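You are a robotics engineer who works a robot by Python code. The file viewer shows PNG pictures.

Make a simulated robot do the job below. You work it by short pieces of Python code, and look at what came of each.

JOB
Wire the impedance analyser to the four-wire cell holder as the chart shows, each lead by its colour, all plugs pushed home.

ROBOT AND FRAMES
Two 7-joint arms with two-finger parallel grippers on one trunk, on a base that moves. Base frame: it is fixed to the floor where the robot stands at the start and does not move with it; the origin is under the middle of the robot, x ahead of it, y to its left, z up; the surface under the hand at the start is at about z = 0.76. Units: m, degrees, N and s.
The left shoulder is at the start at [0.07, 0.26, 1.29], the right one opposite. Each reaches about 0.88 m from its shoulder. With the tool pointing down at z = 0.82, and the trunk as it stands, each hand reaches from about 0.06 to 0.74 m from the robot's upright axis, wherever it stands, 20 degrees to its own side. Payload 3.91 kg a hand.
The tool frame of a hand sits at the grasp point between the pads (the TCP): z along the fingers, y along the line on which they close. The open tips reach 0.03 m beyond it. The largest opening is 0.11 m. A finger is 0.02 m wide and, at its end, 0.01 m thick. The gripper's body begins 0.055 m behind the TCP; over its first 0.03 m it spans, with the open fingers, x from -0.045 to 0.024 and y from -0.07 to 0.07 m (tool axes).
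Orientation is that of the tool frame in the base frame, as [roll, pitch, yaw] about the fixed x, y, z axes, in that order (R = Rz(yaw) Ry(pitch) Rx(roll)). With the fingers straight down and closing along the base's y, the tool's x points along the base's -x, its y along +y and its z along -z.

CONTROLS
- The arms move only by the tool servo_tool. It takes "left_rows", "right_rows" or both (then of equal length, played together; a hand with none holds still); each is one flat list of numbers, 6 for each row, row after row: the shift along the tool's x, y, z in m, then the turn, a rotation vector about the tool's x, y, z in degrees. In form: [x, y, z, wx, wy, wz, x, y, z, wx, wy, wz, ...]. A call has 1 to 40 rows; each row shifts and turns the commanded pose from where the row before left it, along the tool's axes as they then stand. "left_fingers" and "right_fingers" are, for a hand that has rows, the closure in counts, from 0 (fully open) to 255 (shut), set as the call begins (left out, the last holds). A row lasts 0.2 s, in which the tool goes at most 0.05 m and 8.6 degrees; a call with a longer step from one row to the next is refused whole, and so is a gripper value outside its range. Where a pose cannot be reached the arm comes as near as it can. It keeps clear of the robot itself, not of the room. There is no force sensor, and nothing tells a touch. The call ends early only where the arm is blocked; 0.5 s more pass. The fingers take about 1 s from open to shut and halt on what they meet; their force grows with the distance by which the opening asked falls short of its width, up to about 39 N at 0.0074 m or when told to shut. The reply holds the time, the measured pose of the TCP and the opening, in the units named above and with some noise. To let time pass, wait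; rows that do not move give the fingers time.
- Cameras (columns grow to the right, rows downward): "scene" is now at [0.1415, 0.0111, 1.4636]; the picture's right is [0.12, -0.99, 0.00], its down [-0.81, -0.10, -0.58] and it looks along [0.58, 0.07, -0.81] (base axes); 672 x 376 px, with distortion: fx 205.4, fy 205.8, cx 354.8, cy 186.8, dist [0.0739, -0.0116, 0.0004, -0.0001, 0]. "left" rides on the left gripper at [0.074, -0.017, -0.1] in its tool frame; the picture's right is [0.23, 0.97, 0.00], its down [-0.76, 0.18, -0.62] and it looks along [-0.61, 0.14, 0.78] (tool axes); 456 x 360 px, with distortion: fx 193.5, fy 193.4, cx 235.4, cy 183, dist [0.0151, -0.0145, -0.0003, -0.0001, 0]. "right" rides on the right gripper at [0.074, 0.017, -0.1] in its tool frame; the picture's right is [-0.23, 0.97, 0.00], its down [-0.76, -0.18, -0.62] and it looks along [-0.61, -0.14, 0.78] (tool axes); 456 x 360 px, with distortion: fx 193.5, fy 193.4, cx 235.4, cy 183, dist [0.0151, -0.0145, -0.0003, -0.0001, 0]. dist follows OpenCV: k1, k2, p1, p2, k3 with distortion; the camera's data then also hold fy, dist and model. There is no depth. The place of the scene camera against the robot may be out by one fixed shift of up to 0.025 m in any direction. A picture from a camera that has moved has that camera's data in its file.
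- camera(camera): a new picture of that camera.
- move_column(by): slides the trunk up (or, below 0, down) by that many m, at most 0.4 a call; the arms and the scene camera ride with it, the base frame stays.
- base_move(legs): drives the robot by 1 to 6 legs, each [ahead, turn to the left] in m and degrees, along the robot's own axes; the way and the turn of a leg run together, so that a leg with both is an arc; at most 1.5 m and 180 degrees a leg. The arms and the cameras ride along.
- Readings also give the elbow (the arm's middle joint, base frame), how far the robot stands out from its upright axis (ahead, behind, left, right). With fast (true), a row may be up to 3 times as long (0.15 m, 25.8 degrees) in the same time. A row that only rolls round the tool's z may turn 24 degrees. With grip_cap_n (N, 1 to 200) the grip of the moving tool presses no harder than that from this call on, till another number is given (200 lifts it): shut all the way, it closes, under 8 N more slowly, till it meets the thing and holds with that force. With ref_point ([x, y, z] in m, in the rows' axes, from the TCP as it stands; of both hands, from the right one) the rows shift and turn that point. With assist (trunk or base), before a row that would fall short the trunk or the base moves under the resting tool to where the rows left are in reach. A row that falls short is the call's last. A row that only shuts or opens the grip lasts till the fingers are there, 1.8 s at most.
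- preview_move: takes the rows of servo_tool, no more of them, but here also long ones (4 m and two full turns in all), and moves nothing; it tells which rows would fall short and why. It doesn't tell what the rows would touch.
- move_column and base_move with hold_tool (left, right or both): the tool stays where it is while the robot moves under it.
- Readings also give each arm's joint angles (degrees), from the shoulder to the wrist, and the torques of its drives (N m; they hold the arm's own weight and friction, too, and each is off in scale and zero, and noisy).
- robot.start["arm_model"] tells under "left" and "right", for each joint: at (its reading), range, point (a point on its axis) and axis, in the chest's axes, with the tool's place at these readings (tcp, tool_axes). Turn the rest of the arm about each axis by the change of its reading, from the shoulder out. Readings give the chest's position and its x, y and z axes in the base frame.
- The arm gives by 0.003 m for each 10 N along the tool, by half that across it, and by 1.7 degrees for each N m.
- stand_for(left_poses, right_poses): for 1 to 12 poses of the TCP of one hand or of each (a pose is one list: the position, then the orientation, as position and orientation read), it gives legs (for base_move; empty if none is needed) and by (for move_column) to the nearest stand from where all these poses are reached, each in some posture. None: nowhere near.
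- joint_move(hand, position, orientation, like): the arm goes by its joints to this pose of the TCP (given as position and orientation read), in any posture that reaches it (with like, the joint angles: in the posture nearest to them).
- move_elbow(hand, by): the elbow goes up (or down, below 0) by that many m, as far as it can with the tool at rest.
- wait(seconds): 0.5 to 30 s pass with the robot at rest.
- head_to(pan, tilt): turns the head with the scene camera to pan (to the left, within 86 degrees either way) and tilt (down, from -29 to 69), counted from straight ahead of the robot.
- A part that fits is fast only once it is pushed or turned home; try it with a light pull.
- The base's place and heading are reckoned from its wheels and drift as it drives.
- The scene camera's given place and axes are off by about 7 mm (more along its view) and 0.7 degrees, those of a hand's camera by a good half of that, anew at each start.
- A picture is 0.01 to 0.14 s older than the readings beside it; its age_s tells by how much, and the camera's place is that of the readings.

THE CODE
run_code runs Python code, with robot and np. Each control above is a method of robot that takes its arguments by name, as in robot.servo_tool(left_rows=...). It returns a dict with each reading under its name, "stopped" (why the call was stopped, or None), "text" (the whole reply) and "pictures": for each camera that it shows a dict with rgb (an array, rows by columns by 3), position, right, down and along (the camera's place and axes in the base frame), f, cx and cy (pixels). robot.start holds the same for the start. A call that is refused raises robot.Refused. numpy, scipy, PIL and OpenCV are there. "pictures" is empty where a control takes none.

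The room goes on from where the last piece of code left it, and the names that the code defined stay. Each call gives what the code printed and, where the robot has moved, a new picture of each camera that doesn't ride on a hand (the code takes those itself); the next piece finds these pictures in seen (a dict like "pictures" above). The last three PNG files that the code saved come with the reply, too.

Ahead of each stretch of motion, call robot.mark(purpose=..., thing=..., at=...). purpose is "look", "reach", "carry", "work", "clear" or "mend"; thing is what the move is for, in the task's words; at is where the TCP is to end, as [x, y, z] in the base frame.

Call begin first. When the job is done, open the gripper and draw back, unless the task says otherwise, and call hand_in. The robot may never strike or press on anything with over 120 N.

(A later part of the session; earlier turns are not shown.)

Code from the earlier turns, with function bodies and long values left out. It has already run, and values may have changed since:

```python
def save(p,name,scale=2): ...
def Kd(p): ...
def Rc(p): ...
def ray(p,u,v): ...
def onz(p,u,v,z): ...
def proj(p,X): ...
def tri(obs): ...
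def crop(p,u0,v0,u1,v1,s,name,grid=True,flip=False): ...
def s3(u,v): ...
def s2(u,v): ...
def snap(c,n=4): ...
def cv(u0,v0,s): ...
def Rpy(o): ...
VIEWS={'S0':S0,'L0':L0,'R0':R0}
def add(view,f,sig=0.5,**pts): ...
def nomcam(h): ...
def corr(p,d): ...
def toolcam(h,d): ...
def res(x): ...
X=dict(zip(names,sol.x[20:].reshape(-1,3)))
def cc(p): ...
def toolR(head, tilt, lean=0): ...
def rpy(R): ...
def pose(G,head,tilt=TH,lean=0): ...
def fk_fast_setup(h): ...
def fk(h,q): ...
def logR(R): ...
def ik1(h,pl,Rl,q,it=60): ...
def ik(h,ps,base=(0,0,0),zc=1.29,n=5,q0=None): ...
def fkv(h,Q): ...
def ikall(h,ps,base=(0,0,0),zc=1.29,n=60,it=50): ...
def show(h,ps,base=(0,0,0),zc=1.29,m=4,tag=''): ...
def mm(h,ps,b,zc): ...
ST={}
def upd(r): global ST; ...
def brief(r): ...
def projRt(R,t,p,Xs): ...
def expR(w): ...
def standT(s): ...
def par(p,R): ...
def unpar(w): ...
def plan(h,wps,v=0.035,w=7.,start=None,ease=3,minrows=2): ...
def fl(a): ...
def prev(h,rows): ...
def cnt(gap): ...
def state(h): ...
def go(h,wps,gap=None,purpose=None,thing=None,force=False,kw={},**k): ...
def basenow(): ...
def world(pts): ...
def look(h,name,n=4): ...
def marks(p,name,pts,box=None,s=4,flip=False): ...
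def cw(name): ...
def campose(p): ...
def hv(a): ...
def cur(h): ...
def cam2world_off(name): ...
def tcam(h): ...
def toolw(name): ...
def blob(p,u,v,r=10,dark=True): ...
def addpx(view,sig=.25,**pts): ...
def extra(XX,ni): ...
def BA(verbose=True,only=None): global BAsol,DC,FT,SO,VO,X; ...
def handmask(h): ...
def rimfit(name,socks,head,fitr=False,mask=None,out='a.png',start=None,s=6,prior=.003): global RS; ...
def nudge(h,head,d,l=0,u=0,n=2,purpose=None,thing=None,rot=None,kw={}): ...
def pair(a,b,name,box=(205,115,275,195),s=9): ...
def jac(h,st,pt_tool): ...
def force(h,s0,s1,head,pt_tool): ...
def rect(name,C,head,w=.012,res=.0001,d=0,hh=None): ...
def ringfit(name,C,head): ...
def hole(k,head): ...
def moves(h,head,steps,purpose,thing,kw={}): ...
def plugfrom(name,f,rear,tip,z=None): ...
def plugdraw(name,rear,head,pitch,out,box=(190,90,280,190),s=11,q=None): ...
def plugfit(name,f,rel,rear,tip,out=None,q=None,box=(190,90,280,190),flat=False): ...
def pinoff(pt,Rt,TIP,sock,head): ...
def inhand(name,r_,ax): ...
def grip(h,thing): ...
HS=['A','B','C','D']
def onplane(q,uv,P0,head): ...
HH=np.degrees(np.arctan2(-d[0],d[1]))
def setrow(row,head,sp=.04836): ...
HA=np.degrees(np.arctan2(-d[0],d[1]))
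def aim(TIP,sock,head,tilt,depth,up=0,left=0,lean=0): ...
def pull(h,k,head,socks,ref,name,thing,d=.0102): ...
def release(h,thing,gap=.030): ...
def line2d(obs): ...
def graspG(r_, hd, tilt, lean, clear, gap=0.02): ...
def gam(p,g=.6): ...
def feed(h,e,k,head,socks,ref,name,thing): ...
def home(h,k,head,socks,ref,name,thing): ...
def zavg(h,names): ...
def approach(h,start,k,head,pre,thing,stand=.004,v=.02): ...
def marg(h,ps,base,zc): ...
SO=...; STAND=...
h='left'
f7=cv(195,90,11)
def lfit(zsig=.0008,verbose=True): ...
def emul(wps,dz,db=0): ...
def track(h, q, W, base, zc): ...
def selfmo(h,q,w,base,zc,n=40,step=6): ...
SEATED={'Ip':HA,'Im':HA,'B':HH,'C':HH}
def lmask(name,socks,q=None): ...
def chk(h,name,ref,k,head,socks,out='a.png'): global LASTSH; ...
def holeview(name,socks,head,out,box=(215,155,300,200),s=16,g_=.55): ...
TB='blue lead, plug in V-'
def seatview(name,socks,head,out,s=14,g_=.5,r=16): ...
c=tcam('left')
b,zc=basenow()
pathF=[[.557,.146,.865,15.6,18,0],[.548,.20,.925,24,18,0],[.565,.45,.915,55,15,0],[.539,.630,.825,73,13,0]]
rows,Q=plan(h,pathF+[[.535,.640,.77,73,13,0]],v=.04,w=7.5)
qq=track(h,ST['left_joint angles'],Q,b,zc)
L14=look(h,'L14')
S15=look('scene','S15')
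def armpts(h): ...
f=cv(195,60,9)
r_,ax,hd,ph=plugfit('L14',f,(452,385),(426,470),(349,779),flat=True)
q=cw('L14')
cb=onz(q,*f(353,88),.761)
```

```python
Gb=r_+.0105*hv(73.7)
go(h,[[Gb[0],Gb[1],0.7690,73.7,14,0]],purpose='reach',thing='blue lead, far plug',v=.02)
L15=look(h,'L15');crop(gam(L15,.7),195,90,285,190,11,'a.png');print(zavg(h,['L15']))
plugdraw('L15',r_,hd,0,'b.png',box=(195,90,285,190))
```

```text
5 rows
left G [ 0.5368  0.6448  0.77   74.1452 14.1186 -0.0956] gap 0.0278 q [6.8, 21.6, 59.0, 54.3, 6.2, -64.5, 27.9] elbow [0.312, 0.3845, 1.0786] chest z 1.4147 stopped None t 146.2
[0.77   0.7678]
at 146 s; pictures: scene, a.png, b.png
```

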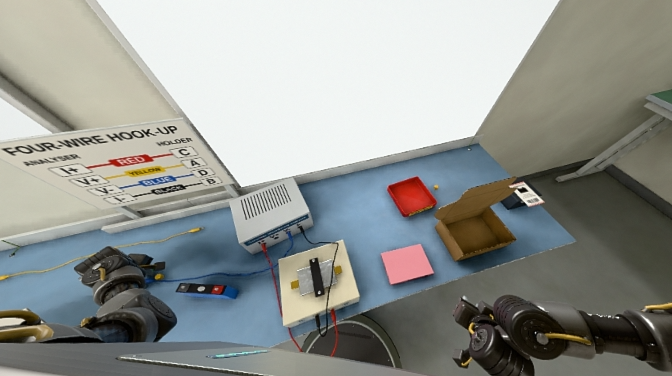

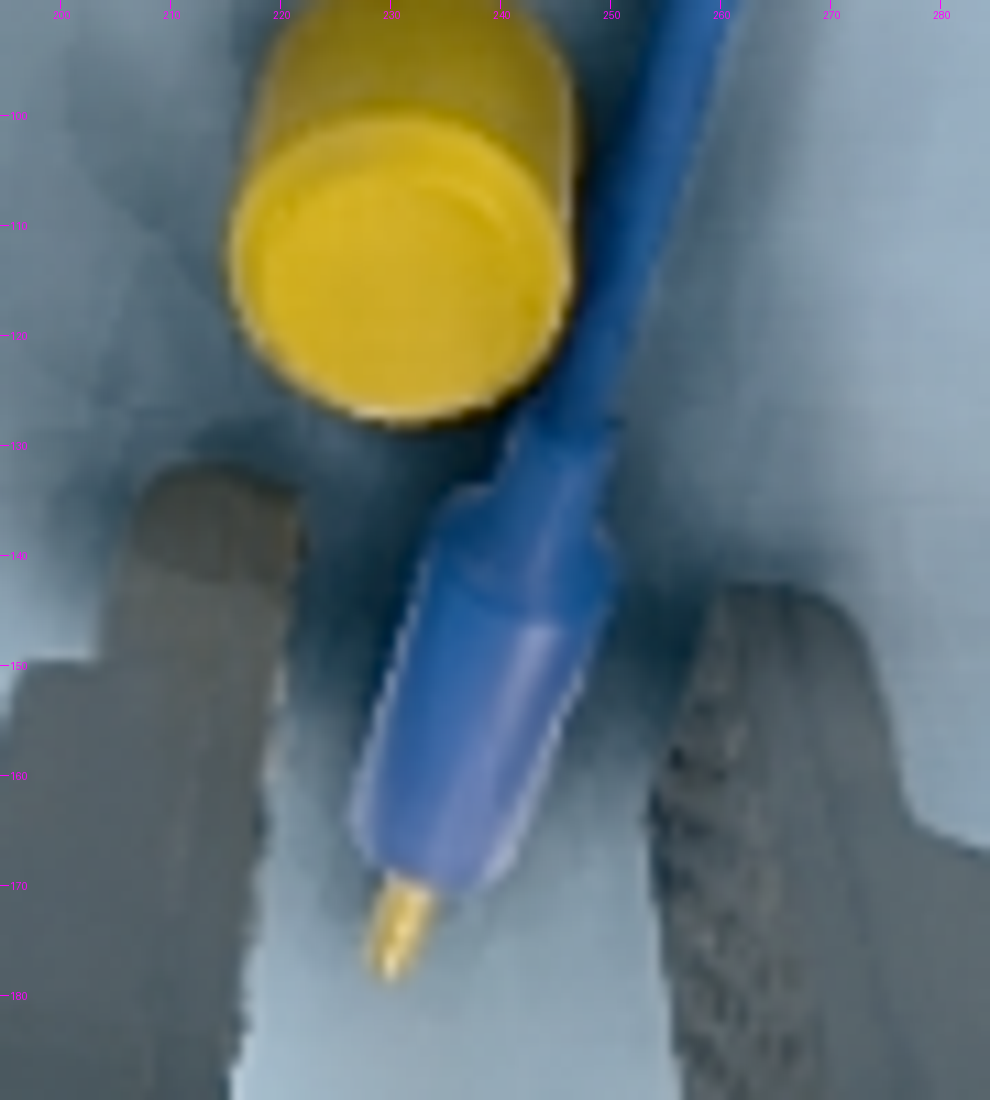

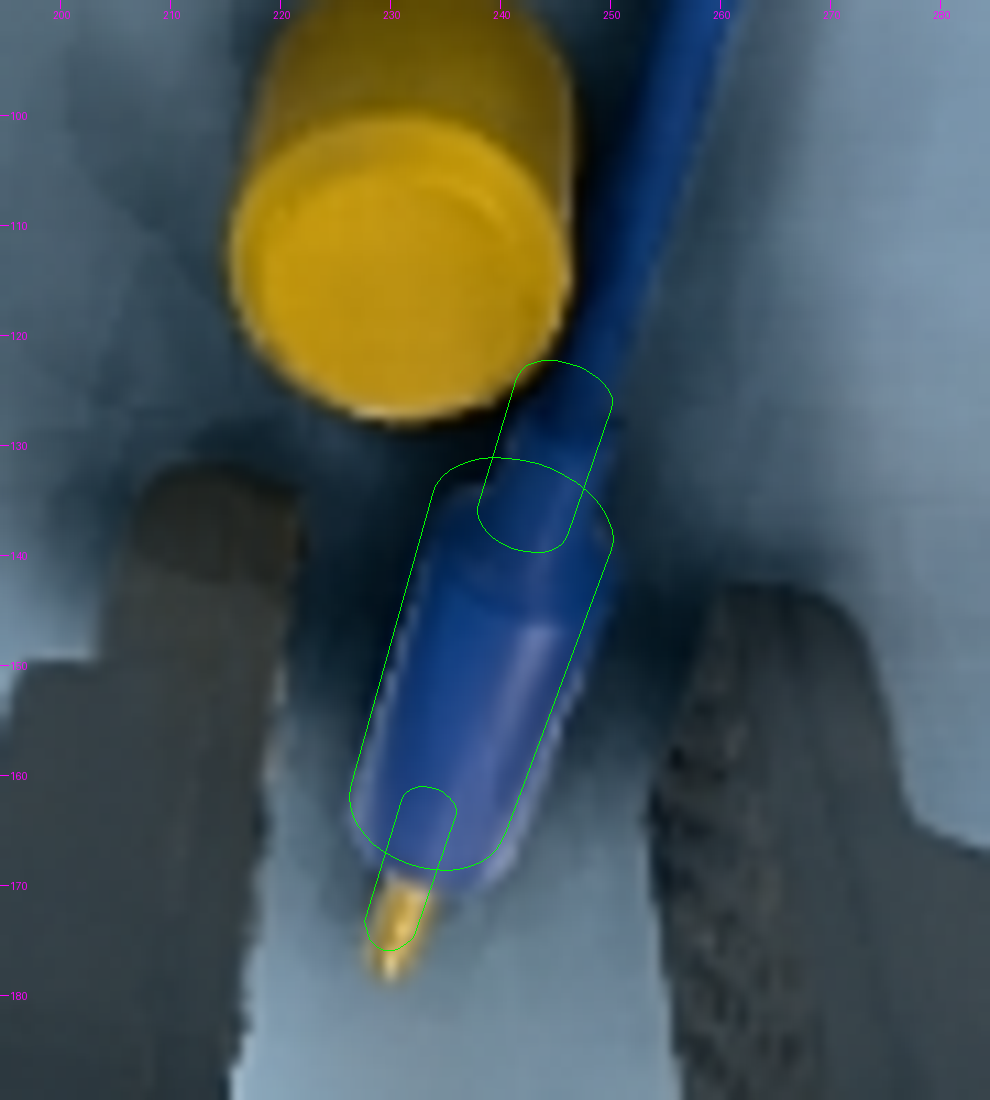

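```python
grip(h,'blue lead, far plug')
L16=look(h,'L16');crop(gam(L16,.7),195,90,285,190,11,'a.png');print(zavg(h,['L15','L16']));force(h,L15['st'],ST,73.7,[0,0,.028])
def fkG(name):
    st=VIEWS[name]['st'];hh=VIEWS[name]['cam'];P_,R_,pts,axs=fk(hh,np.array(st[hh+'_joint angles']));Rb=np.array(st['chest axes']).T;return par(Rb@P_+st['chest position'],Rb@R_)
for n in['L6','L7','L8','L9','L10','L11','L12','L13','L14','L15','L16']:print(n,fkG(n).round(4),zavg(h,[n]).round(4),VIEWS[n]['st']['chest position'][2])
```

```text
left G [ 0.537   0.6444  0.7699 74.1429 14.1213 -0.0966] gap 0.0109 q [6.8, 21.6, 58.9, 54.4, 6.3, -64.5, 27.9] elbow [0.312, 0.3845, 1.0786] chest z 1.4147 stopped None t 147.0
[0.77   0.7678 0.7699 0.7677]
hand pushes with (fwd,left,up) N [-0.8 -0.3  2.3] resid [-0.3   0.2   0.06 -0.02 -0.03 -0.   -0.1 ]
L6 [  0.6408   0.5076   0.833  -87.7744  16.9517   0.0139] [0.8339 0.8336] 1.2615
L7 [  0.6386   0.5011   0.7695 -86.5059  18.1534  -0.1711] [0.7697 0.7699] 1.2615
L8 [  0.6408   0.5026   0.7695 -86.4872  18.0947  -0.0248] [0.7699 0.7701] 1.2615
L9 [ 0.5232  0.1354  0.837  15.5547 21.1422  0.2215] [0.8358 0.837 ] 1.4152
L10 [ 0.5491  0.1406  0.8086 15.6397 18.0685 -0.2208] [0.8083 0.8084] 1.4152
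L11 [ 0.5578  0.1444  0.8104 15.5795 17.9645 -0.2621] [0.8094 0.8092] 1.4161
L12 [ 0.5672  0.1491  0.8098 15.3731 17.5584 -0.203 ] [0.8098 0.8103] 1.4155
L13 [ 0.5662  0.1488  0.8087 15.6909 18.6668 -0.4017] [0.8094 0.8081] 1.4152
L14 [ 0.5346  0.6321  0.8225 72.8718 12.6928  0.1107] [0.8232 0.8234] 1.4147
L15 [ 0.5365  0.6436  0.7676 74.2395 13.998  -0.1151] [0.77   0.7678] 1.4147
L16 [ 0.537   0.6438  0.7682 74.2351 14.1099 -0.119 ] [0.7699 0.7677] 1.4147
at 147 s; pictures: scene, a.png
```

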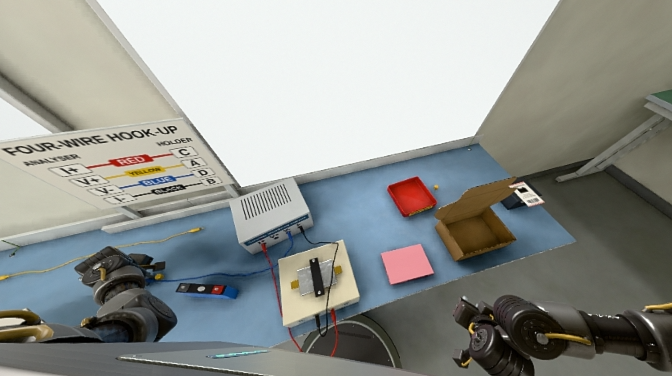

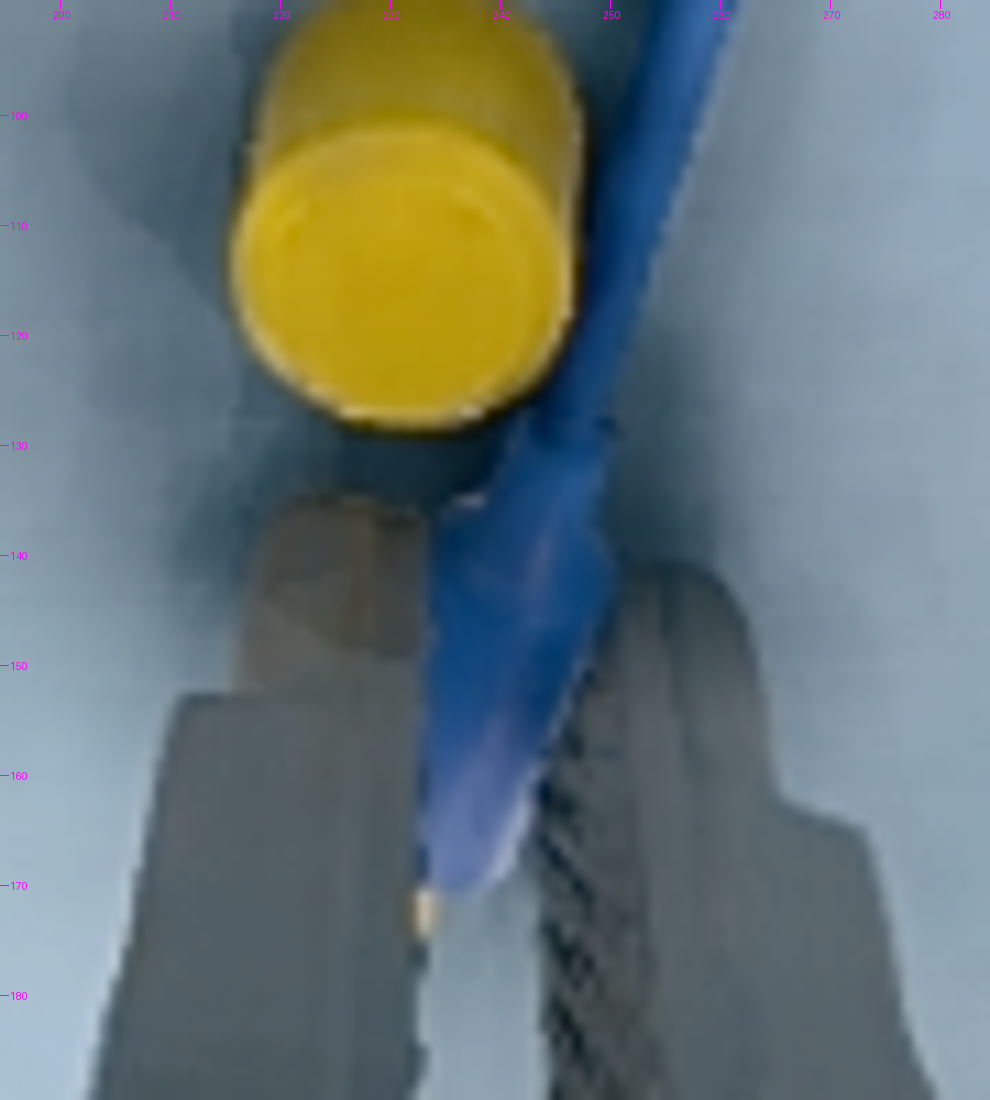

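```python
ZP=.7671;ZTAB=ZP-.006
r7,ax7,hd7,ph7=plugfit('L15',f7,(567,425),(523,552),(390,960),out='a.png',box=(195,90,285,190),flat=True);T15,_,_=inhand('L15',r7,ax7)
r8,ax8,hd8,ph8=plugfit('L16',f7,(567,430),(520,556),(396,964),out='b.png',box=(195,90,285,190),flat=True);TIP,REAR,THL=inhand('L16',r8,ax8)
plugfit('L15',f7,(567,425),(523,552),(390,960));
TIP[1]=0.0
wD=aim(TIP,hole('D',HH),HH,THL,-.004);print(wD)
b,zc=basenow()
for db in(.095,.12,.15):
  bb=(b[0]-db*np.cos(np.radians(b[2])),b[1]-db*np.sin(np.radians(b[2])),b[2]);print(db)
  for w in([.50,.25,1.0,45,14],[.45,.12,1.05,25,14],[.45,.12,1.0,25,14],[.38,.04,1.03,15,14],[.38,.04,.98,15,14],[.30,-.01,.98,5,14],[.30,-.01,.94,5,14],[.24,-.03,.9,5,14]):
    print('  ',w,marg(h,pose(w[:3],w[3],w[4]),bb,zc))
```

```text
rear [0.5338 0.6355 0.7671] heading 73.6 pitch 0.0 res [-0.2  0.5  0.1  0.2  0.2 -1.1]
TIP [-0.0304 -0.      0.0346] REAR [0.0102 0.0004 0.0244] level tilt 14.1
rear [0.534  0.6354 0.7671] heading 74.2 pitch 0.0 res [-0.4  0.4  0.3  0.2  0.1 -1. ]
TIP [-0.0306  0.0005  0.0346] REAR [0.0099 0.0004 0.0244] level tilt 14.1
rear [0.5337 0.6354 0.7671] heading 73.5 pitch 1.9 res [-0.1 -0.   0.1  0.  -0.  -0. ]
[ 0.2506 -0.0285  0.8082  4.4538 14.1138  0.    ]
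0.095
   [0.5, 0.25, 1.0, 45, 14] ([89, 42, -121, 115, -72, -23, -132], 11, [0.47, 0.4, 1.4])
   [0.45, 0.12, 1.05, 25, 14] ([107, 13, -138, 124, -56, -15, -122], 9, [0.48, 0.22, 1.5])
   [0.45, 0.12, 1.0, 25, 14] ([93, 19, -127, 118, -68, -22, -127], 16, [0.49, 0.25, 1.41])
   [0.38, 0.04, 1.03, 15, 14] ([100, 0, -129, 123, -64, -18, -116], 18, [0.46, 0.13, 1.46])
   [0.38, 0.04, 0.98, 15, 14] ([91, 1, -129, 117, -67, -23, -120], 17, [0.46, 0.14, 1.4])
   [0.3, -0.01, 0.98, 5, 14] ([88, -13, -126, 118, -72, -24, -113], 10, [0.42, 0.06, 1.38])
   [0.3, -0.01, 0.94, 5, 14] ([82, -12, -128, 112, -72, -28, -118], 11, [0.41, 0.07, 1.34])
   [0.24, -0.03, 0.9, 5, 14] ([14, 7, -74, 109, 6, -109, 93], 6, [0.22, 0.27, 1.05])
0.12
   [0.5, 0.25, 1.0, 45, 14] ([87, 42, -116, 109, -74, -21, -137], 9, [0.45, 0.41, 1.39])
   [0.45, 0.12, 1.05, 25, 14] ([106, 14, -137, 119, -57, -13, -127], 10, [0.46, 0.24, 1.5])
   [0.45, 0.12, 1.0, 25, 14] ([91, 20, -123, 112, -69, -21, -133], 14, [0.47, 0.27, 1.41])
   [0.38, 0.04, 1.03, 15, 14] ([96, 4, -123, 118, -70, -17, -123], 13, [0.45, 0.17, 1.44])
   [0.38, 0.04, 0.98, 15, 14] ([89, 4, -125, 112, -68, -22, -127], 15, [0.45, 0.16, 1.39])
   [0.3, -0.01, 0.98, 5, 14] ([88, -10, -124, 114, -72, -23, -120], 11, [0.4, 0.09, 1.38])
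   [0.3, -0.01, 0.94, 5, 14] ([81, -9, -126, 108, -71, -27, -125], 12, [0.4, 0.09, 1.34])
   [0.24, -0.03, 0.9, 5, 14] ([14, 6, -69, 107, 5, -108, 89], 7, [0.19, 0.27, 1.05])
0.15
   [0.5, 0.25, 1.0, 45, 14] ([84, 41, -110, 102, -76, -20, -143], 7, [0.42, 0.41, 1.37])
   [0.45, 0.12, 1.05, 25, 14] ([100, 20, -125, 111, -67, -12, -136], 16, [0.44, 0.28, 1.46])
   [0.45, 0.12, 1.0, 25, 14] ([91, 21, -121, 106, -69, -18, -140], 14, [0.44, 0.28, 1.4])
   [0.38, 0.04, 1.03, 15, 14] ([95, 6, -121, 112, -71, -15, -130], 13, [0.42, 0.19, 1.43])
   [0.38, 0.04, 0.98, 15, 14] ([93, 2, -131, 107, -60, -17, -132], 16, [0.41, 0.17, 1.42])
   [0.3, -0.01, 0.98, 5, 14] ([94, -12, -131, 110, -60, -18, -125], 11, [0.37, 0.09, 1.42])
   [0.3, -0.01, 0.94, 5, 14] ([87, -11, -132, 105, -61, -22, -129], 12, [0.37, 0.09, 1.37])
   [0.24, -0.03, 0.9, 5, 14] ([73, -14, -125, 98, -74, -30, -128], 9, [0.34, 0.08, 1.29])
at 147 s; pictures: a.png, b.png
```

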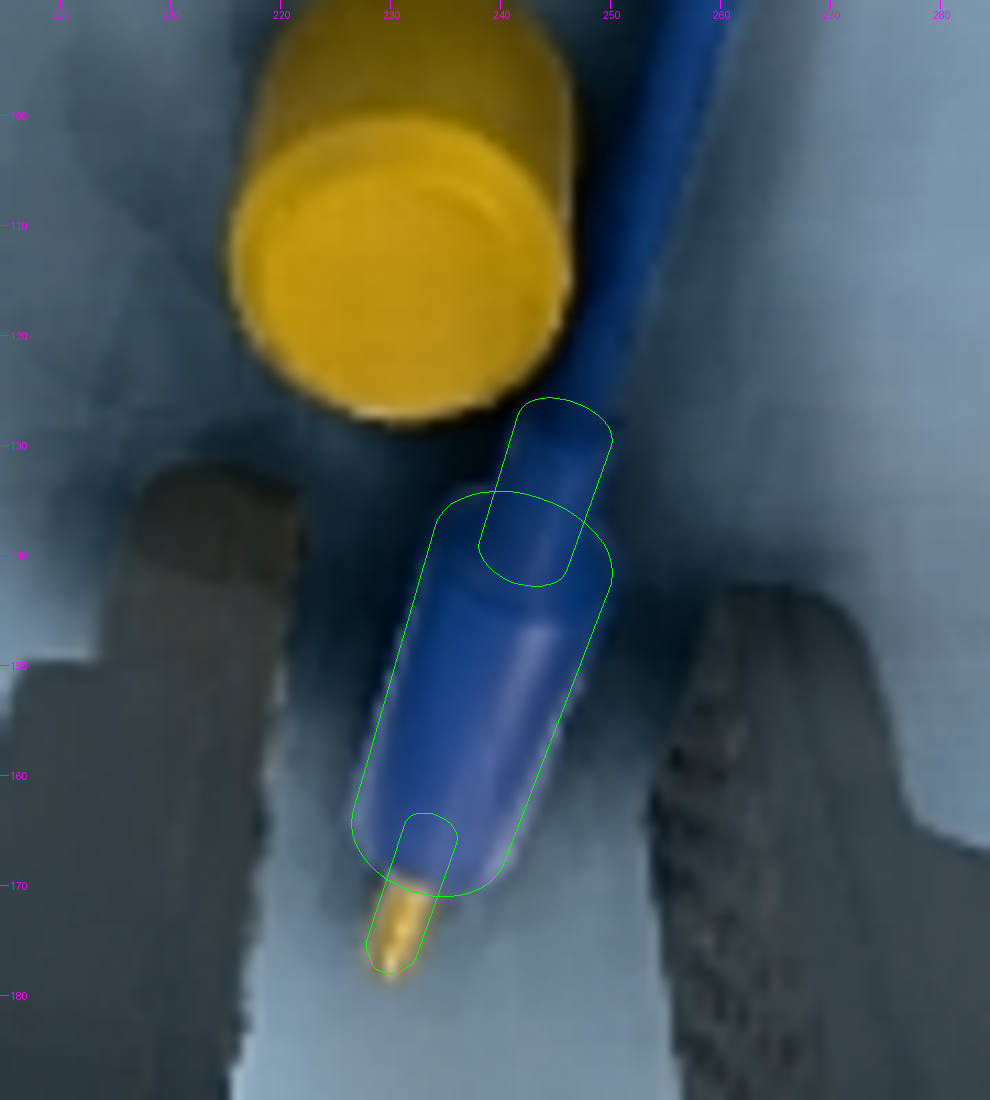

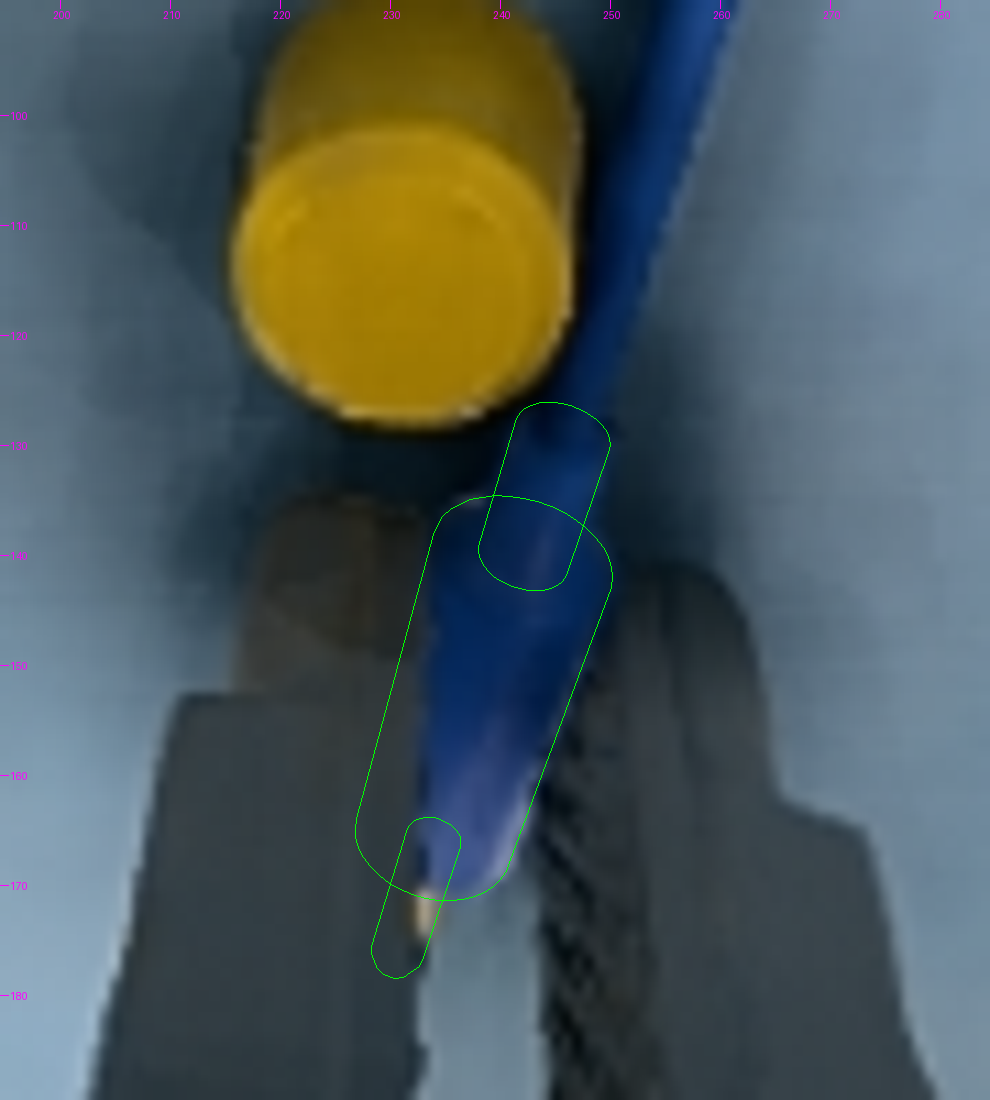

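```python
TIP[1]=.0002
DB=-.10
wD=aim(TIP,hole('D',HH),HH,THL,-.012);wDI=aim(TIP,hole('D',HH),HH,THL,.025)
for (z1,t1,z2,t2) in[(1.0,40,.97,35),(1.02,48,.98,40),(.98,35,.95,30),(1.0,50,.97,45)]:
    p1=[[.538,.635,.82,73,16,0],[.545,.52,.91,65,24,0],[.535,.30,z1-.01,42,t1-4,0],[.50,.07,z1,15,t1,0]]
    p2=[[.31,-.005,z2,2,t2,0],[.235,-.036,.895,-2,24,0],[.232,-.031,.835,3,16,0]]
    rows,Q=plan(h,p1+emul(p2+[wD,wDI],0,DB),v=.045,w=8);print(z1,t1,len(rows),prev(h,rows))
```

```text
1.0 40 26 left hand would fall short: row 14, 15, 16, 18 (row 14: joint 6 at its end (1 is at the shoulder); short by 0.012 m and 1.0 degrees; another posture of the arm reaches the last pose; with assist the robot looks for a place from which the rows are in reach)
1.02 48 27 left hand would fall short: row 12, 13, 14, 15, 16, 17, 18 (row 12: joint 6 at its end (1 is at the shoulder); short by 0.012 m and 1.0 degrees; another posture of the arm reaches the last pose; with assist the robot looks for a place from which the rows are in reach)
0.98 35 26 every row is in reach
1.0 50 26 left hand would fall short: row 12, 13, 14, 15, 16, 17, 18 (row 12: joint 6 at its end (1 is at the shoulder); short by 0.019 m and 2.0 degrees; another posture of the arm reaches the last pose; with assist the robot looks for a place from which the rows are in reach)
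at 147 s; pictures: scene
```

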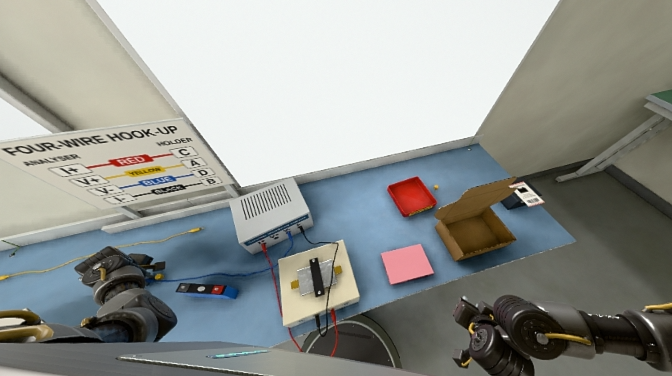

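```python
TD='blue lead, far plug to D'
p1=[[.537,.632,.815,73,16,0],[.542,.54,.905,66,24,0],[.535,.30,.97,42,31,0],[.50,.07,.98,15,35,0]]
go(h,p1,purpose='carry',thing=TD,v=.035,w=7)
L17=look(h,'L17');save(gam(L17,.8),'a.png',2);S16=look('scene','S16');crop(gam(S16,.8),100,150,400,376,4,'b.png');pair(gam(L16),gam(L17),'c.png',box=(210,115,275,190))
```

```text
21 rows
left G [ 0.5017  0.0673  0.9797 14.9554 35.2543  0.1283] gap 0.0109 q [15.1, 22.5, -50.5, 123.3, -23.1, -114.4, 106.3] elbow [0.3497, 0.3311, 1.073] chest z 1.4151 stopped None t 151.6
at 152 s; pictures: scene, a.png, b.png, c.png
```

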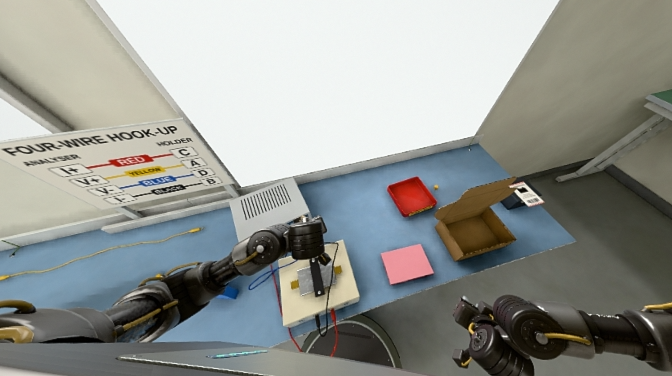

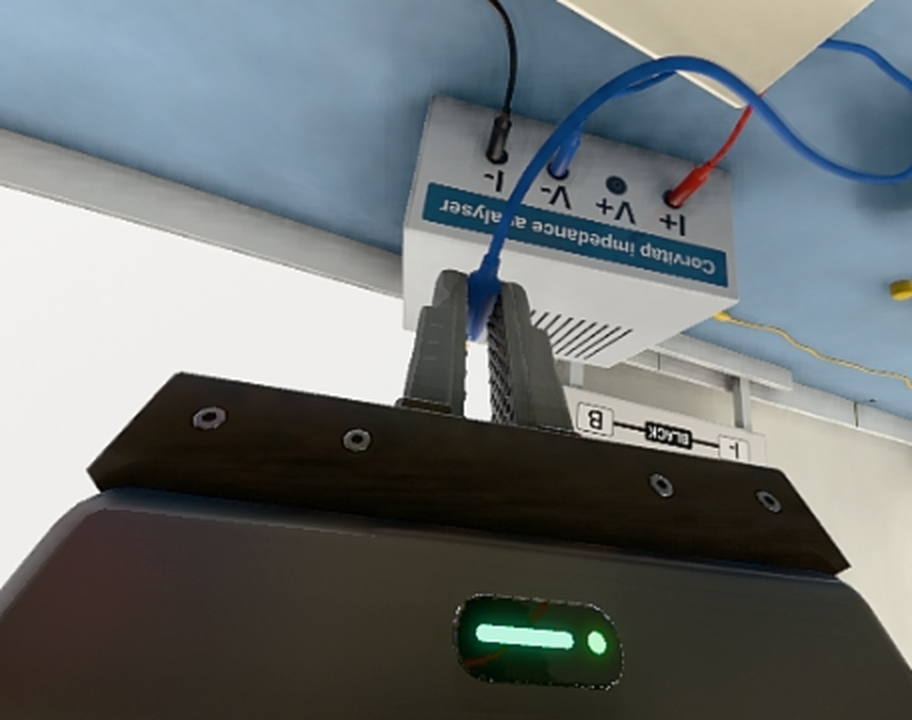

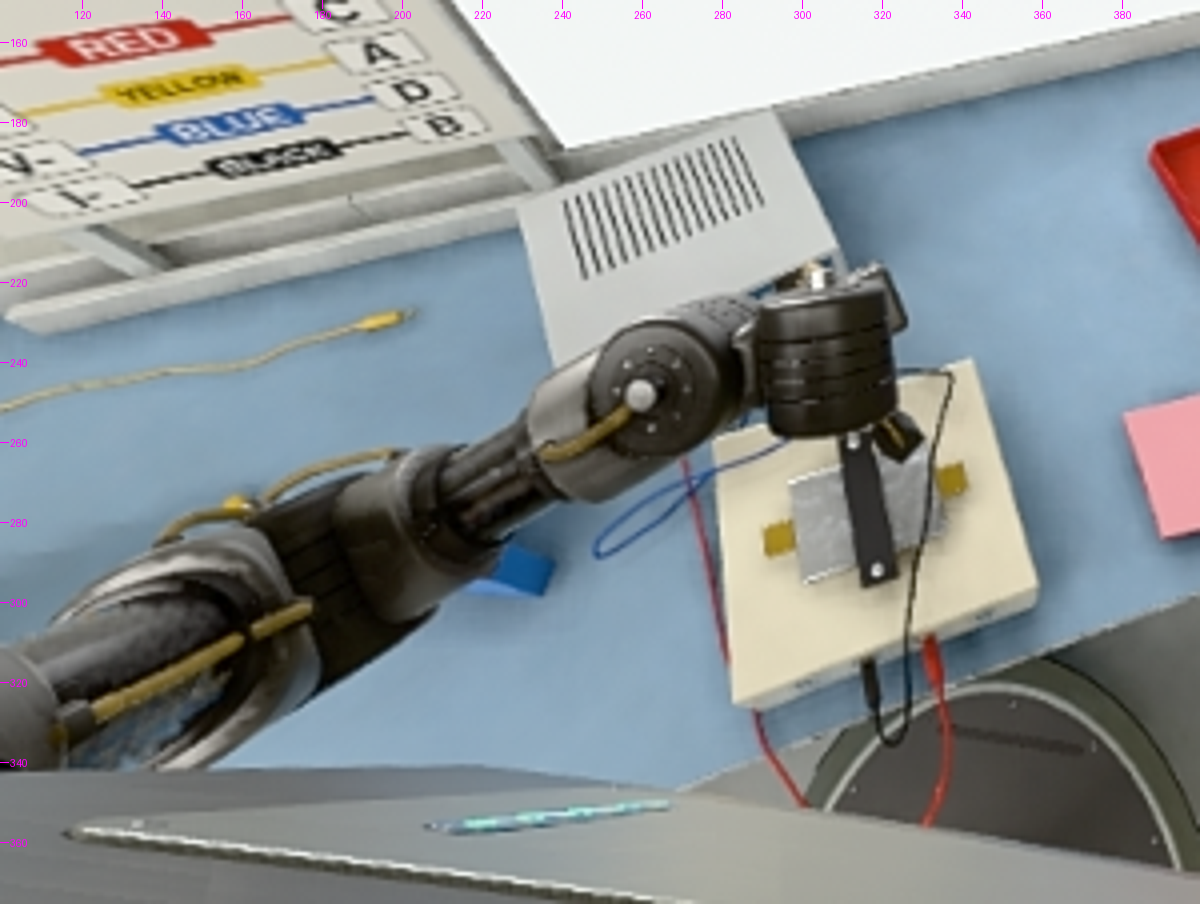

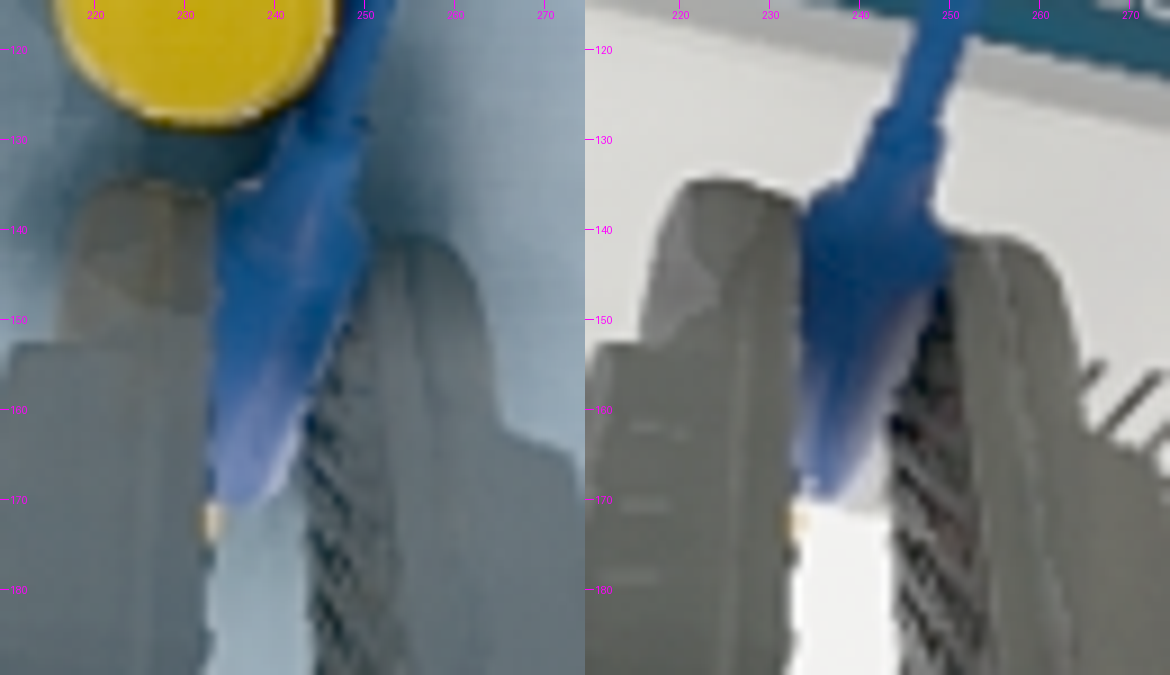

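```python
p,R=cur(h);b,zc=basenow();robot.mark(purpose='carry',thing=TD,at=fl(p+hv(b[2])*DB))
upd(robot.base_move(legs=[[DB,0]]));STAND+=1;SO=np.r_[SO,np.zeros((1,3))];state(h);print(ST['robot x, y, heading'],basenow())
L18=look(h,'L18');marks(L18,'a.png',{k:X[k] for k in X},box=(80,0,456,200),s=4);S17=look('scene','S17');marks(S17,'b.png',{k:X[k] for k in X},box=(150,150,400,340),s=5)
p2=[[.31,-.005,.95,2,30,0],[.235,-.036,.895,-2,24,0],[.228,-.033,.835,3,16,0]]
rows,Q=plan(h,p2+[wD,wDI],v=.03,w=7);print(len(rows),prev(h,rows))
```

```text
left G [ 0.4086  0.103   0.9795 15.0277 35.0152  0.3219] gap 0.0109 q [14.9, 22.4, -50.2, 123.3, -22.8, -114.3, 105.7] elbow [0.2562, 0.3633, 1.0728] chest z 1.4168 stopped None t 154.8
[-0.0464, 0.0719, -20.4] ((-0.0468, 0.0689, np.float64(-20.328708819775816)), 1.4168)
15 every row is in reach
at 155 s; pictures: scene, a.png, b.png
```

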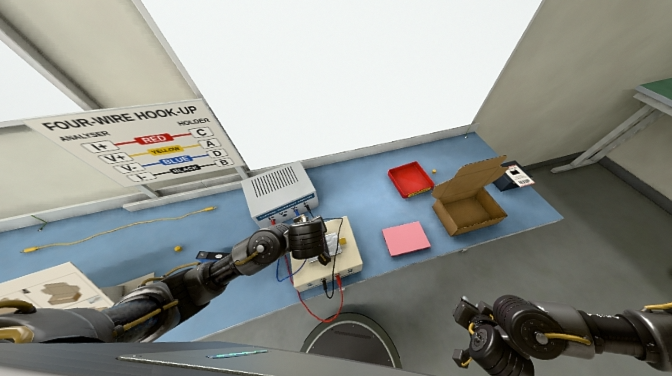

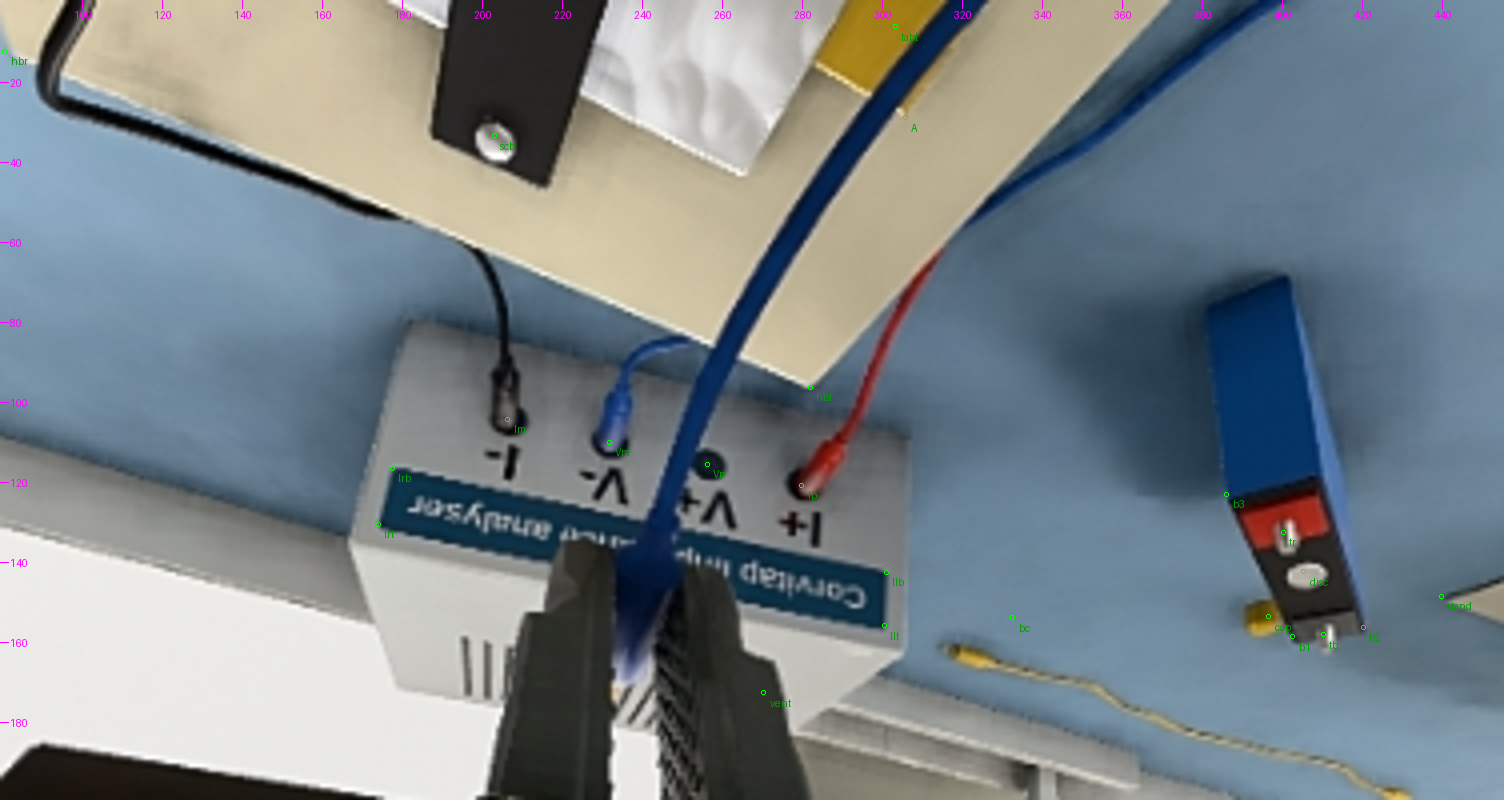

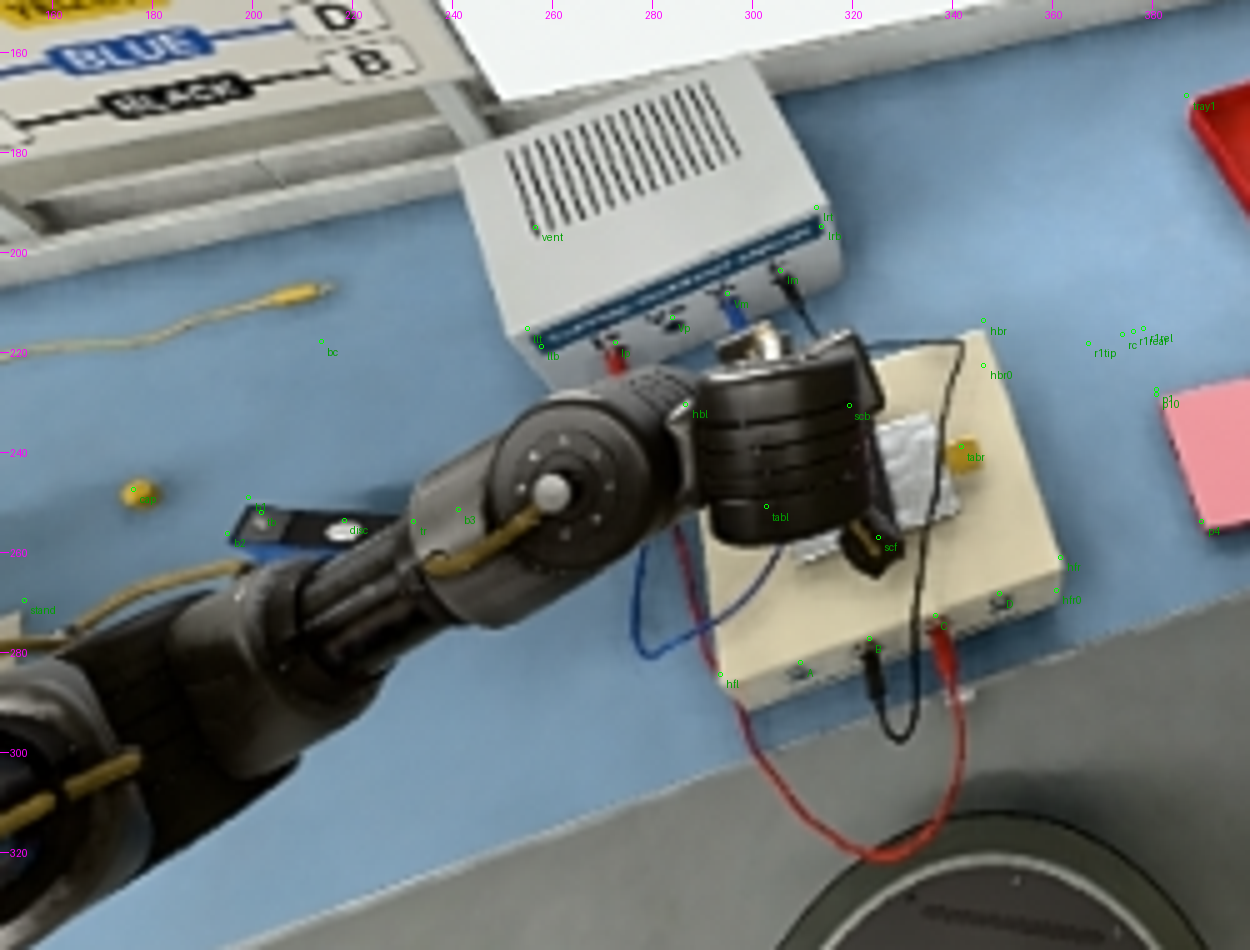

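```python
p2=[[.315,.0,.95,2,30,0],[.245,-.034,.895,-1,23,0],[.239,-.030,.822,4.45,14.1,0]]
go(h,p2,purpose='carry',thing=TD,v=.025,w=6)
L19=look(h,'L19');save(gam(L19,.8),'b.png',3);S18=look('scene','S18');crop(gam(S18,.8),220,170,400,340,6,'c.png')
SEATED['Vm']=HA;LASTSH=np.zeros(3)
e=chk(h,'L19',None,'D',HH,HS);print(fkG('L19'))
```

```text
15 rows
left G [ 0.2378 -0.0304  0.8222  4.2073 14.0776 -0.1107] gap 0.0109 q [10.8, 6.0, -65.4, 95.2, -24.5, -94.4, 114.0] elbow [0.1897, 0.2715, 1.0424] chest z 1.4151 stopped None t 158.1
rim pts {'A': 40, 'B': 16, 'C': 5, 'D': 6} rms px 0.13 shift mm [ 1.8 -1.   1.4] rot [-0.01 -0.01  0.  ] r 0.00864
depth,left,up [-0.0151 -0.002   0.0154] fit-reading [ 0.0018 -0.001   0.0014] G [ 0.2397 -0.0314  0.8236  4.2075 14.0909 -0.1231] z read [0.8222 0.8224]
[ 0.2381 -0.0316  0.8226  4.2628 14.1323 -0.1677]
at 158 s; pictures: scene, b.png, c.png, a.png
```

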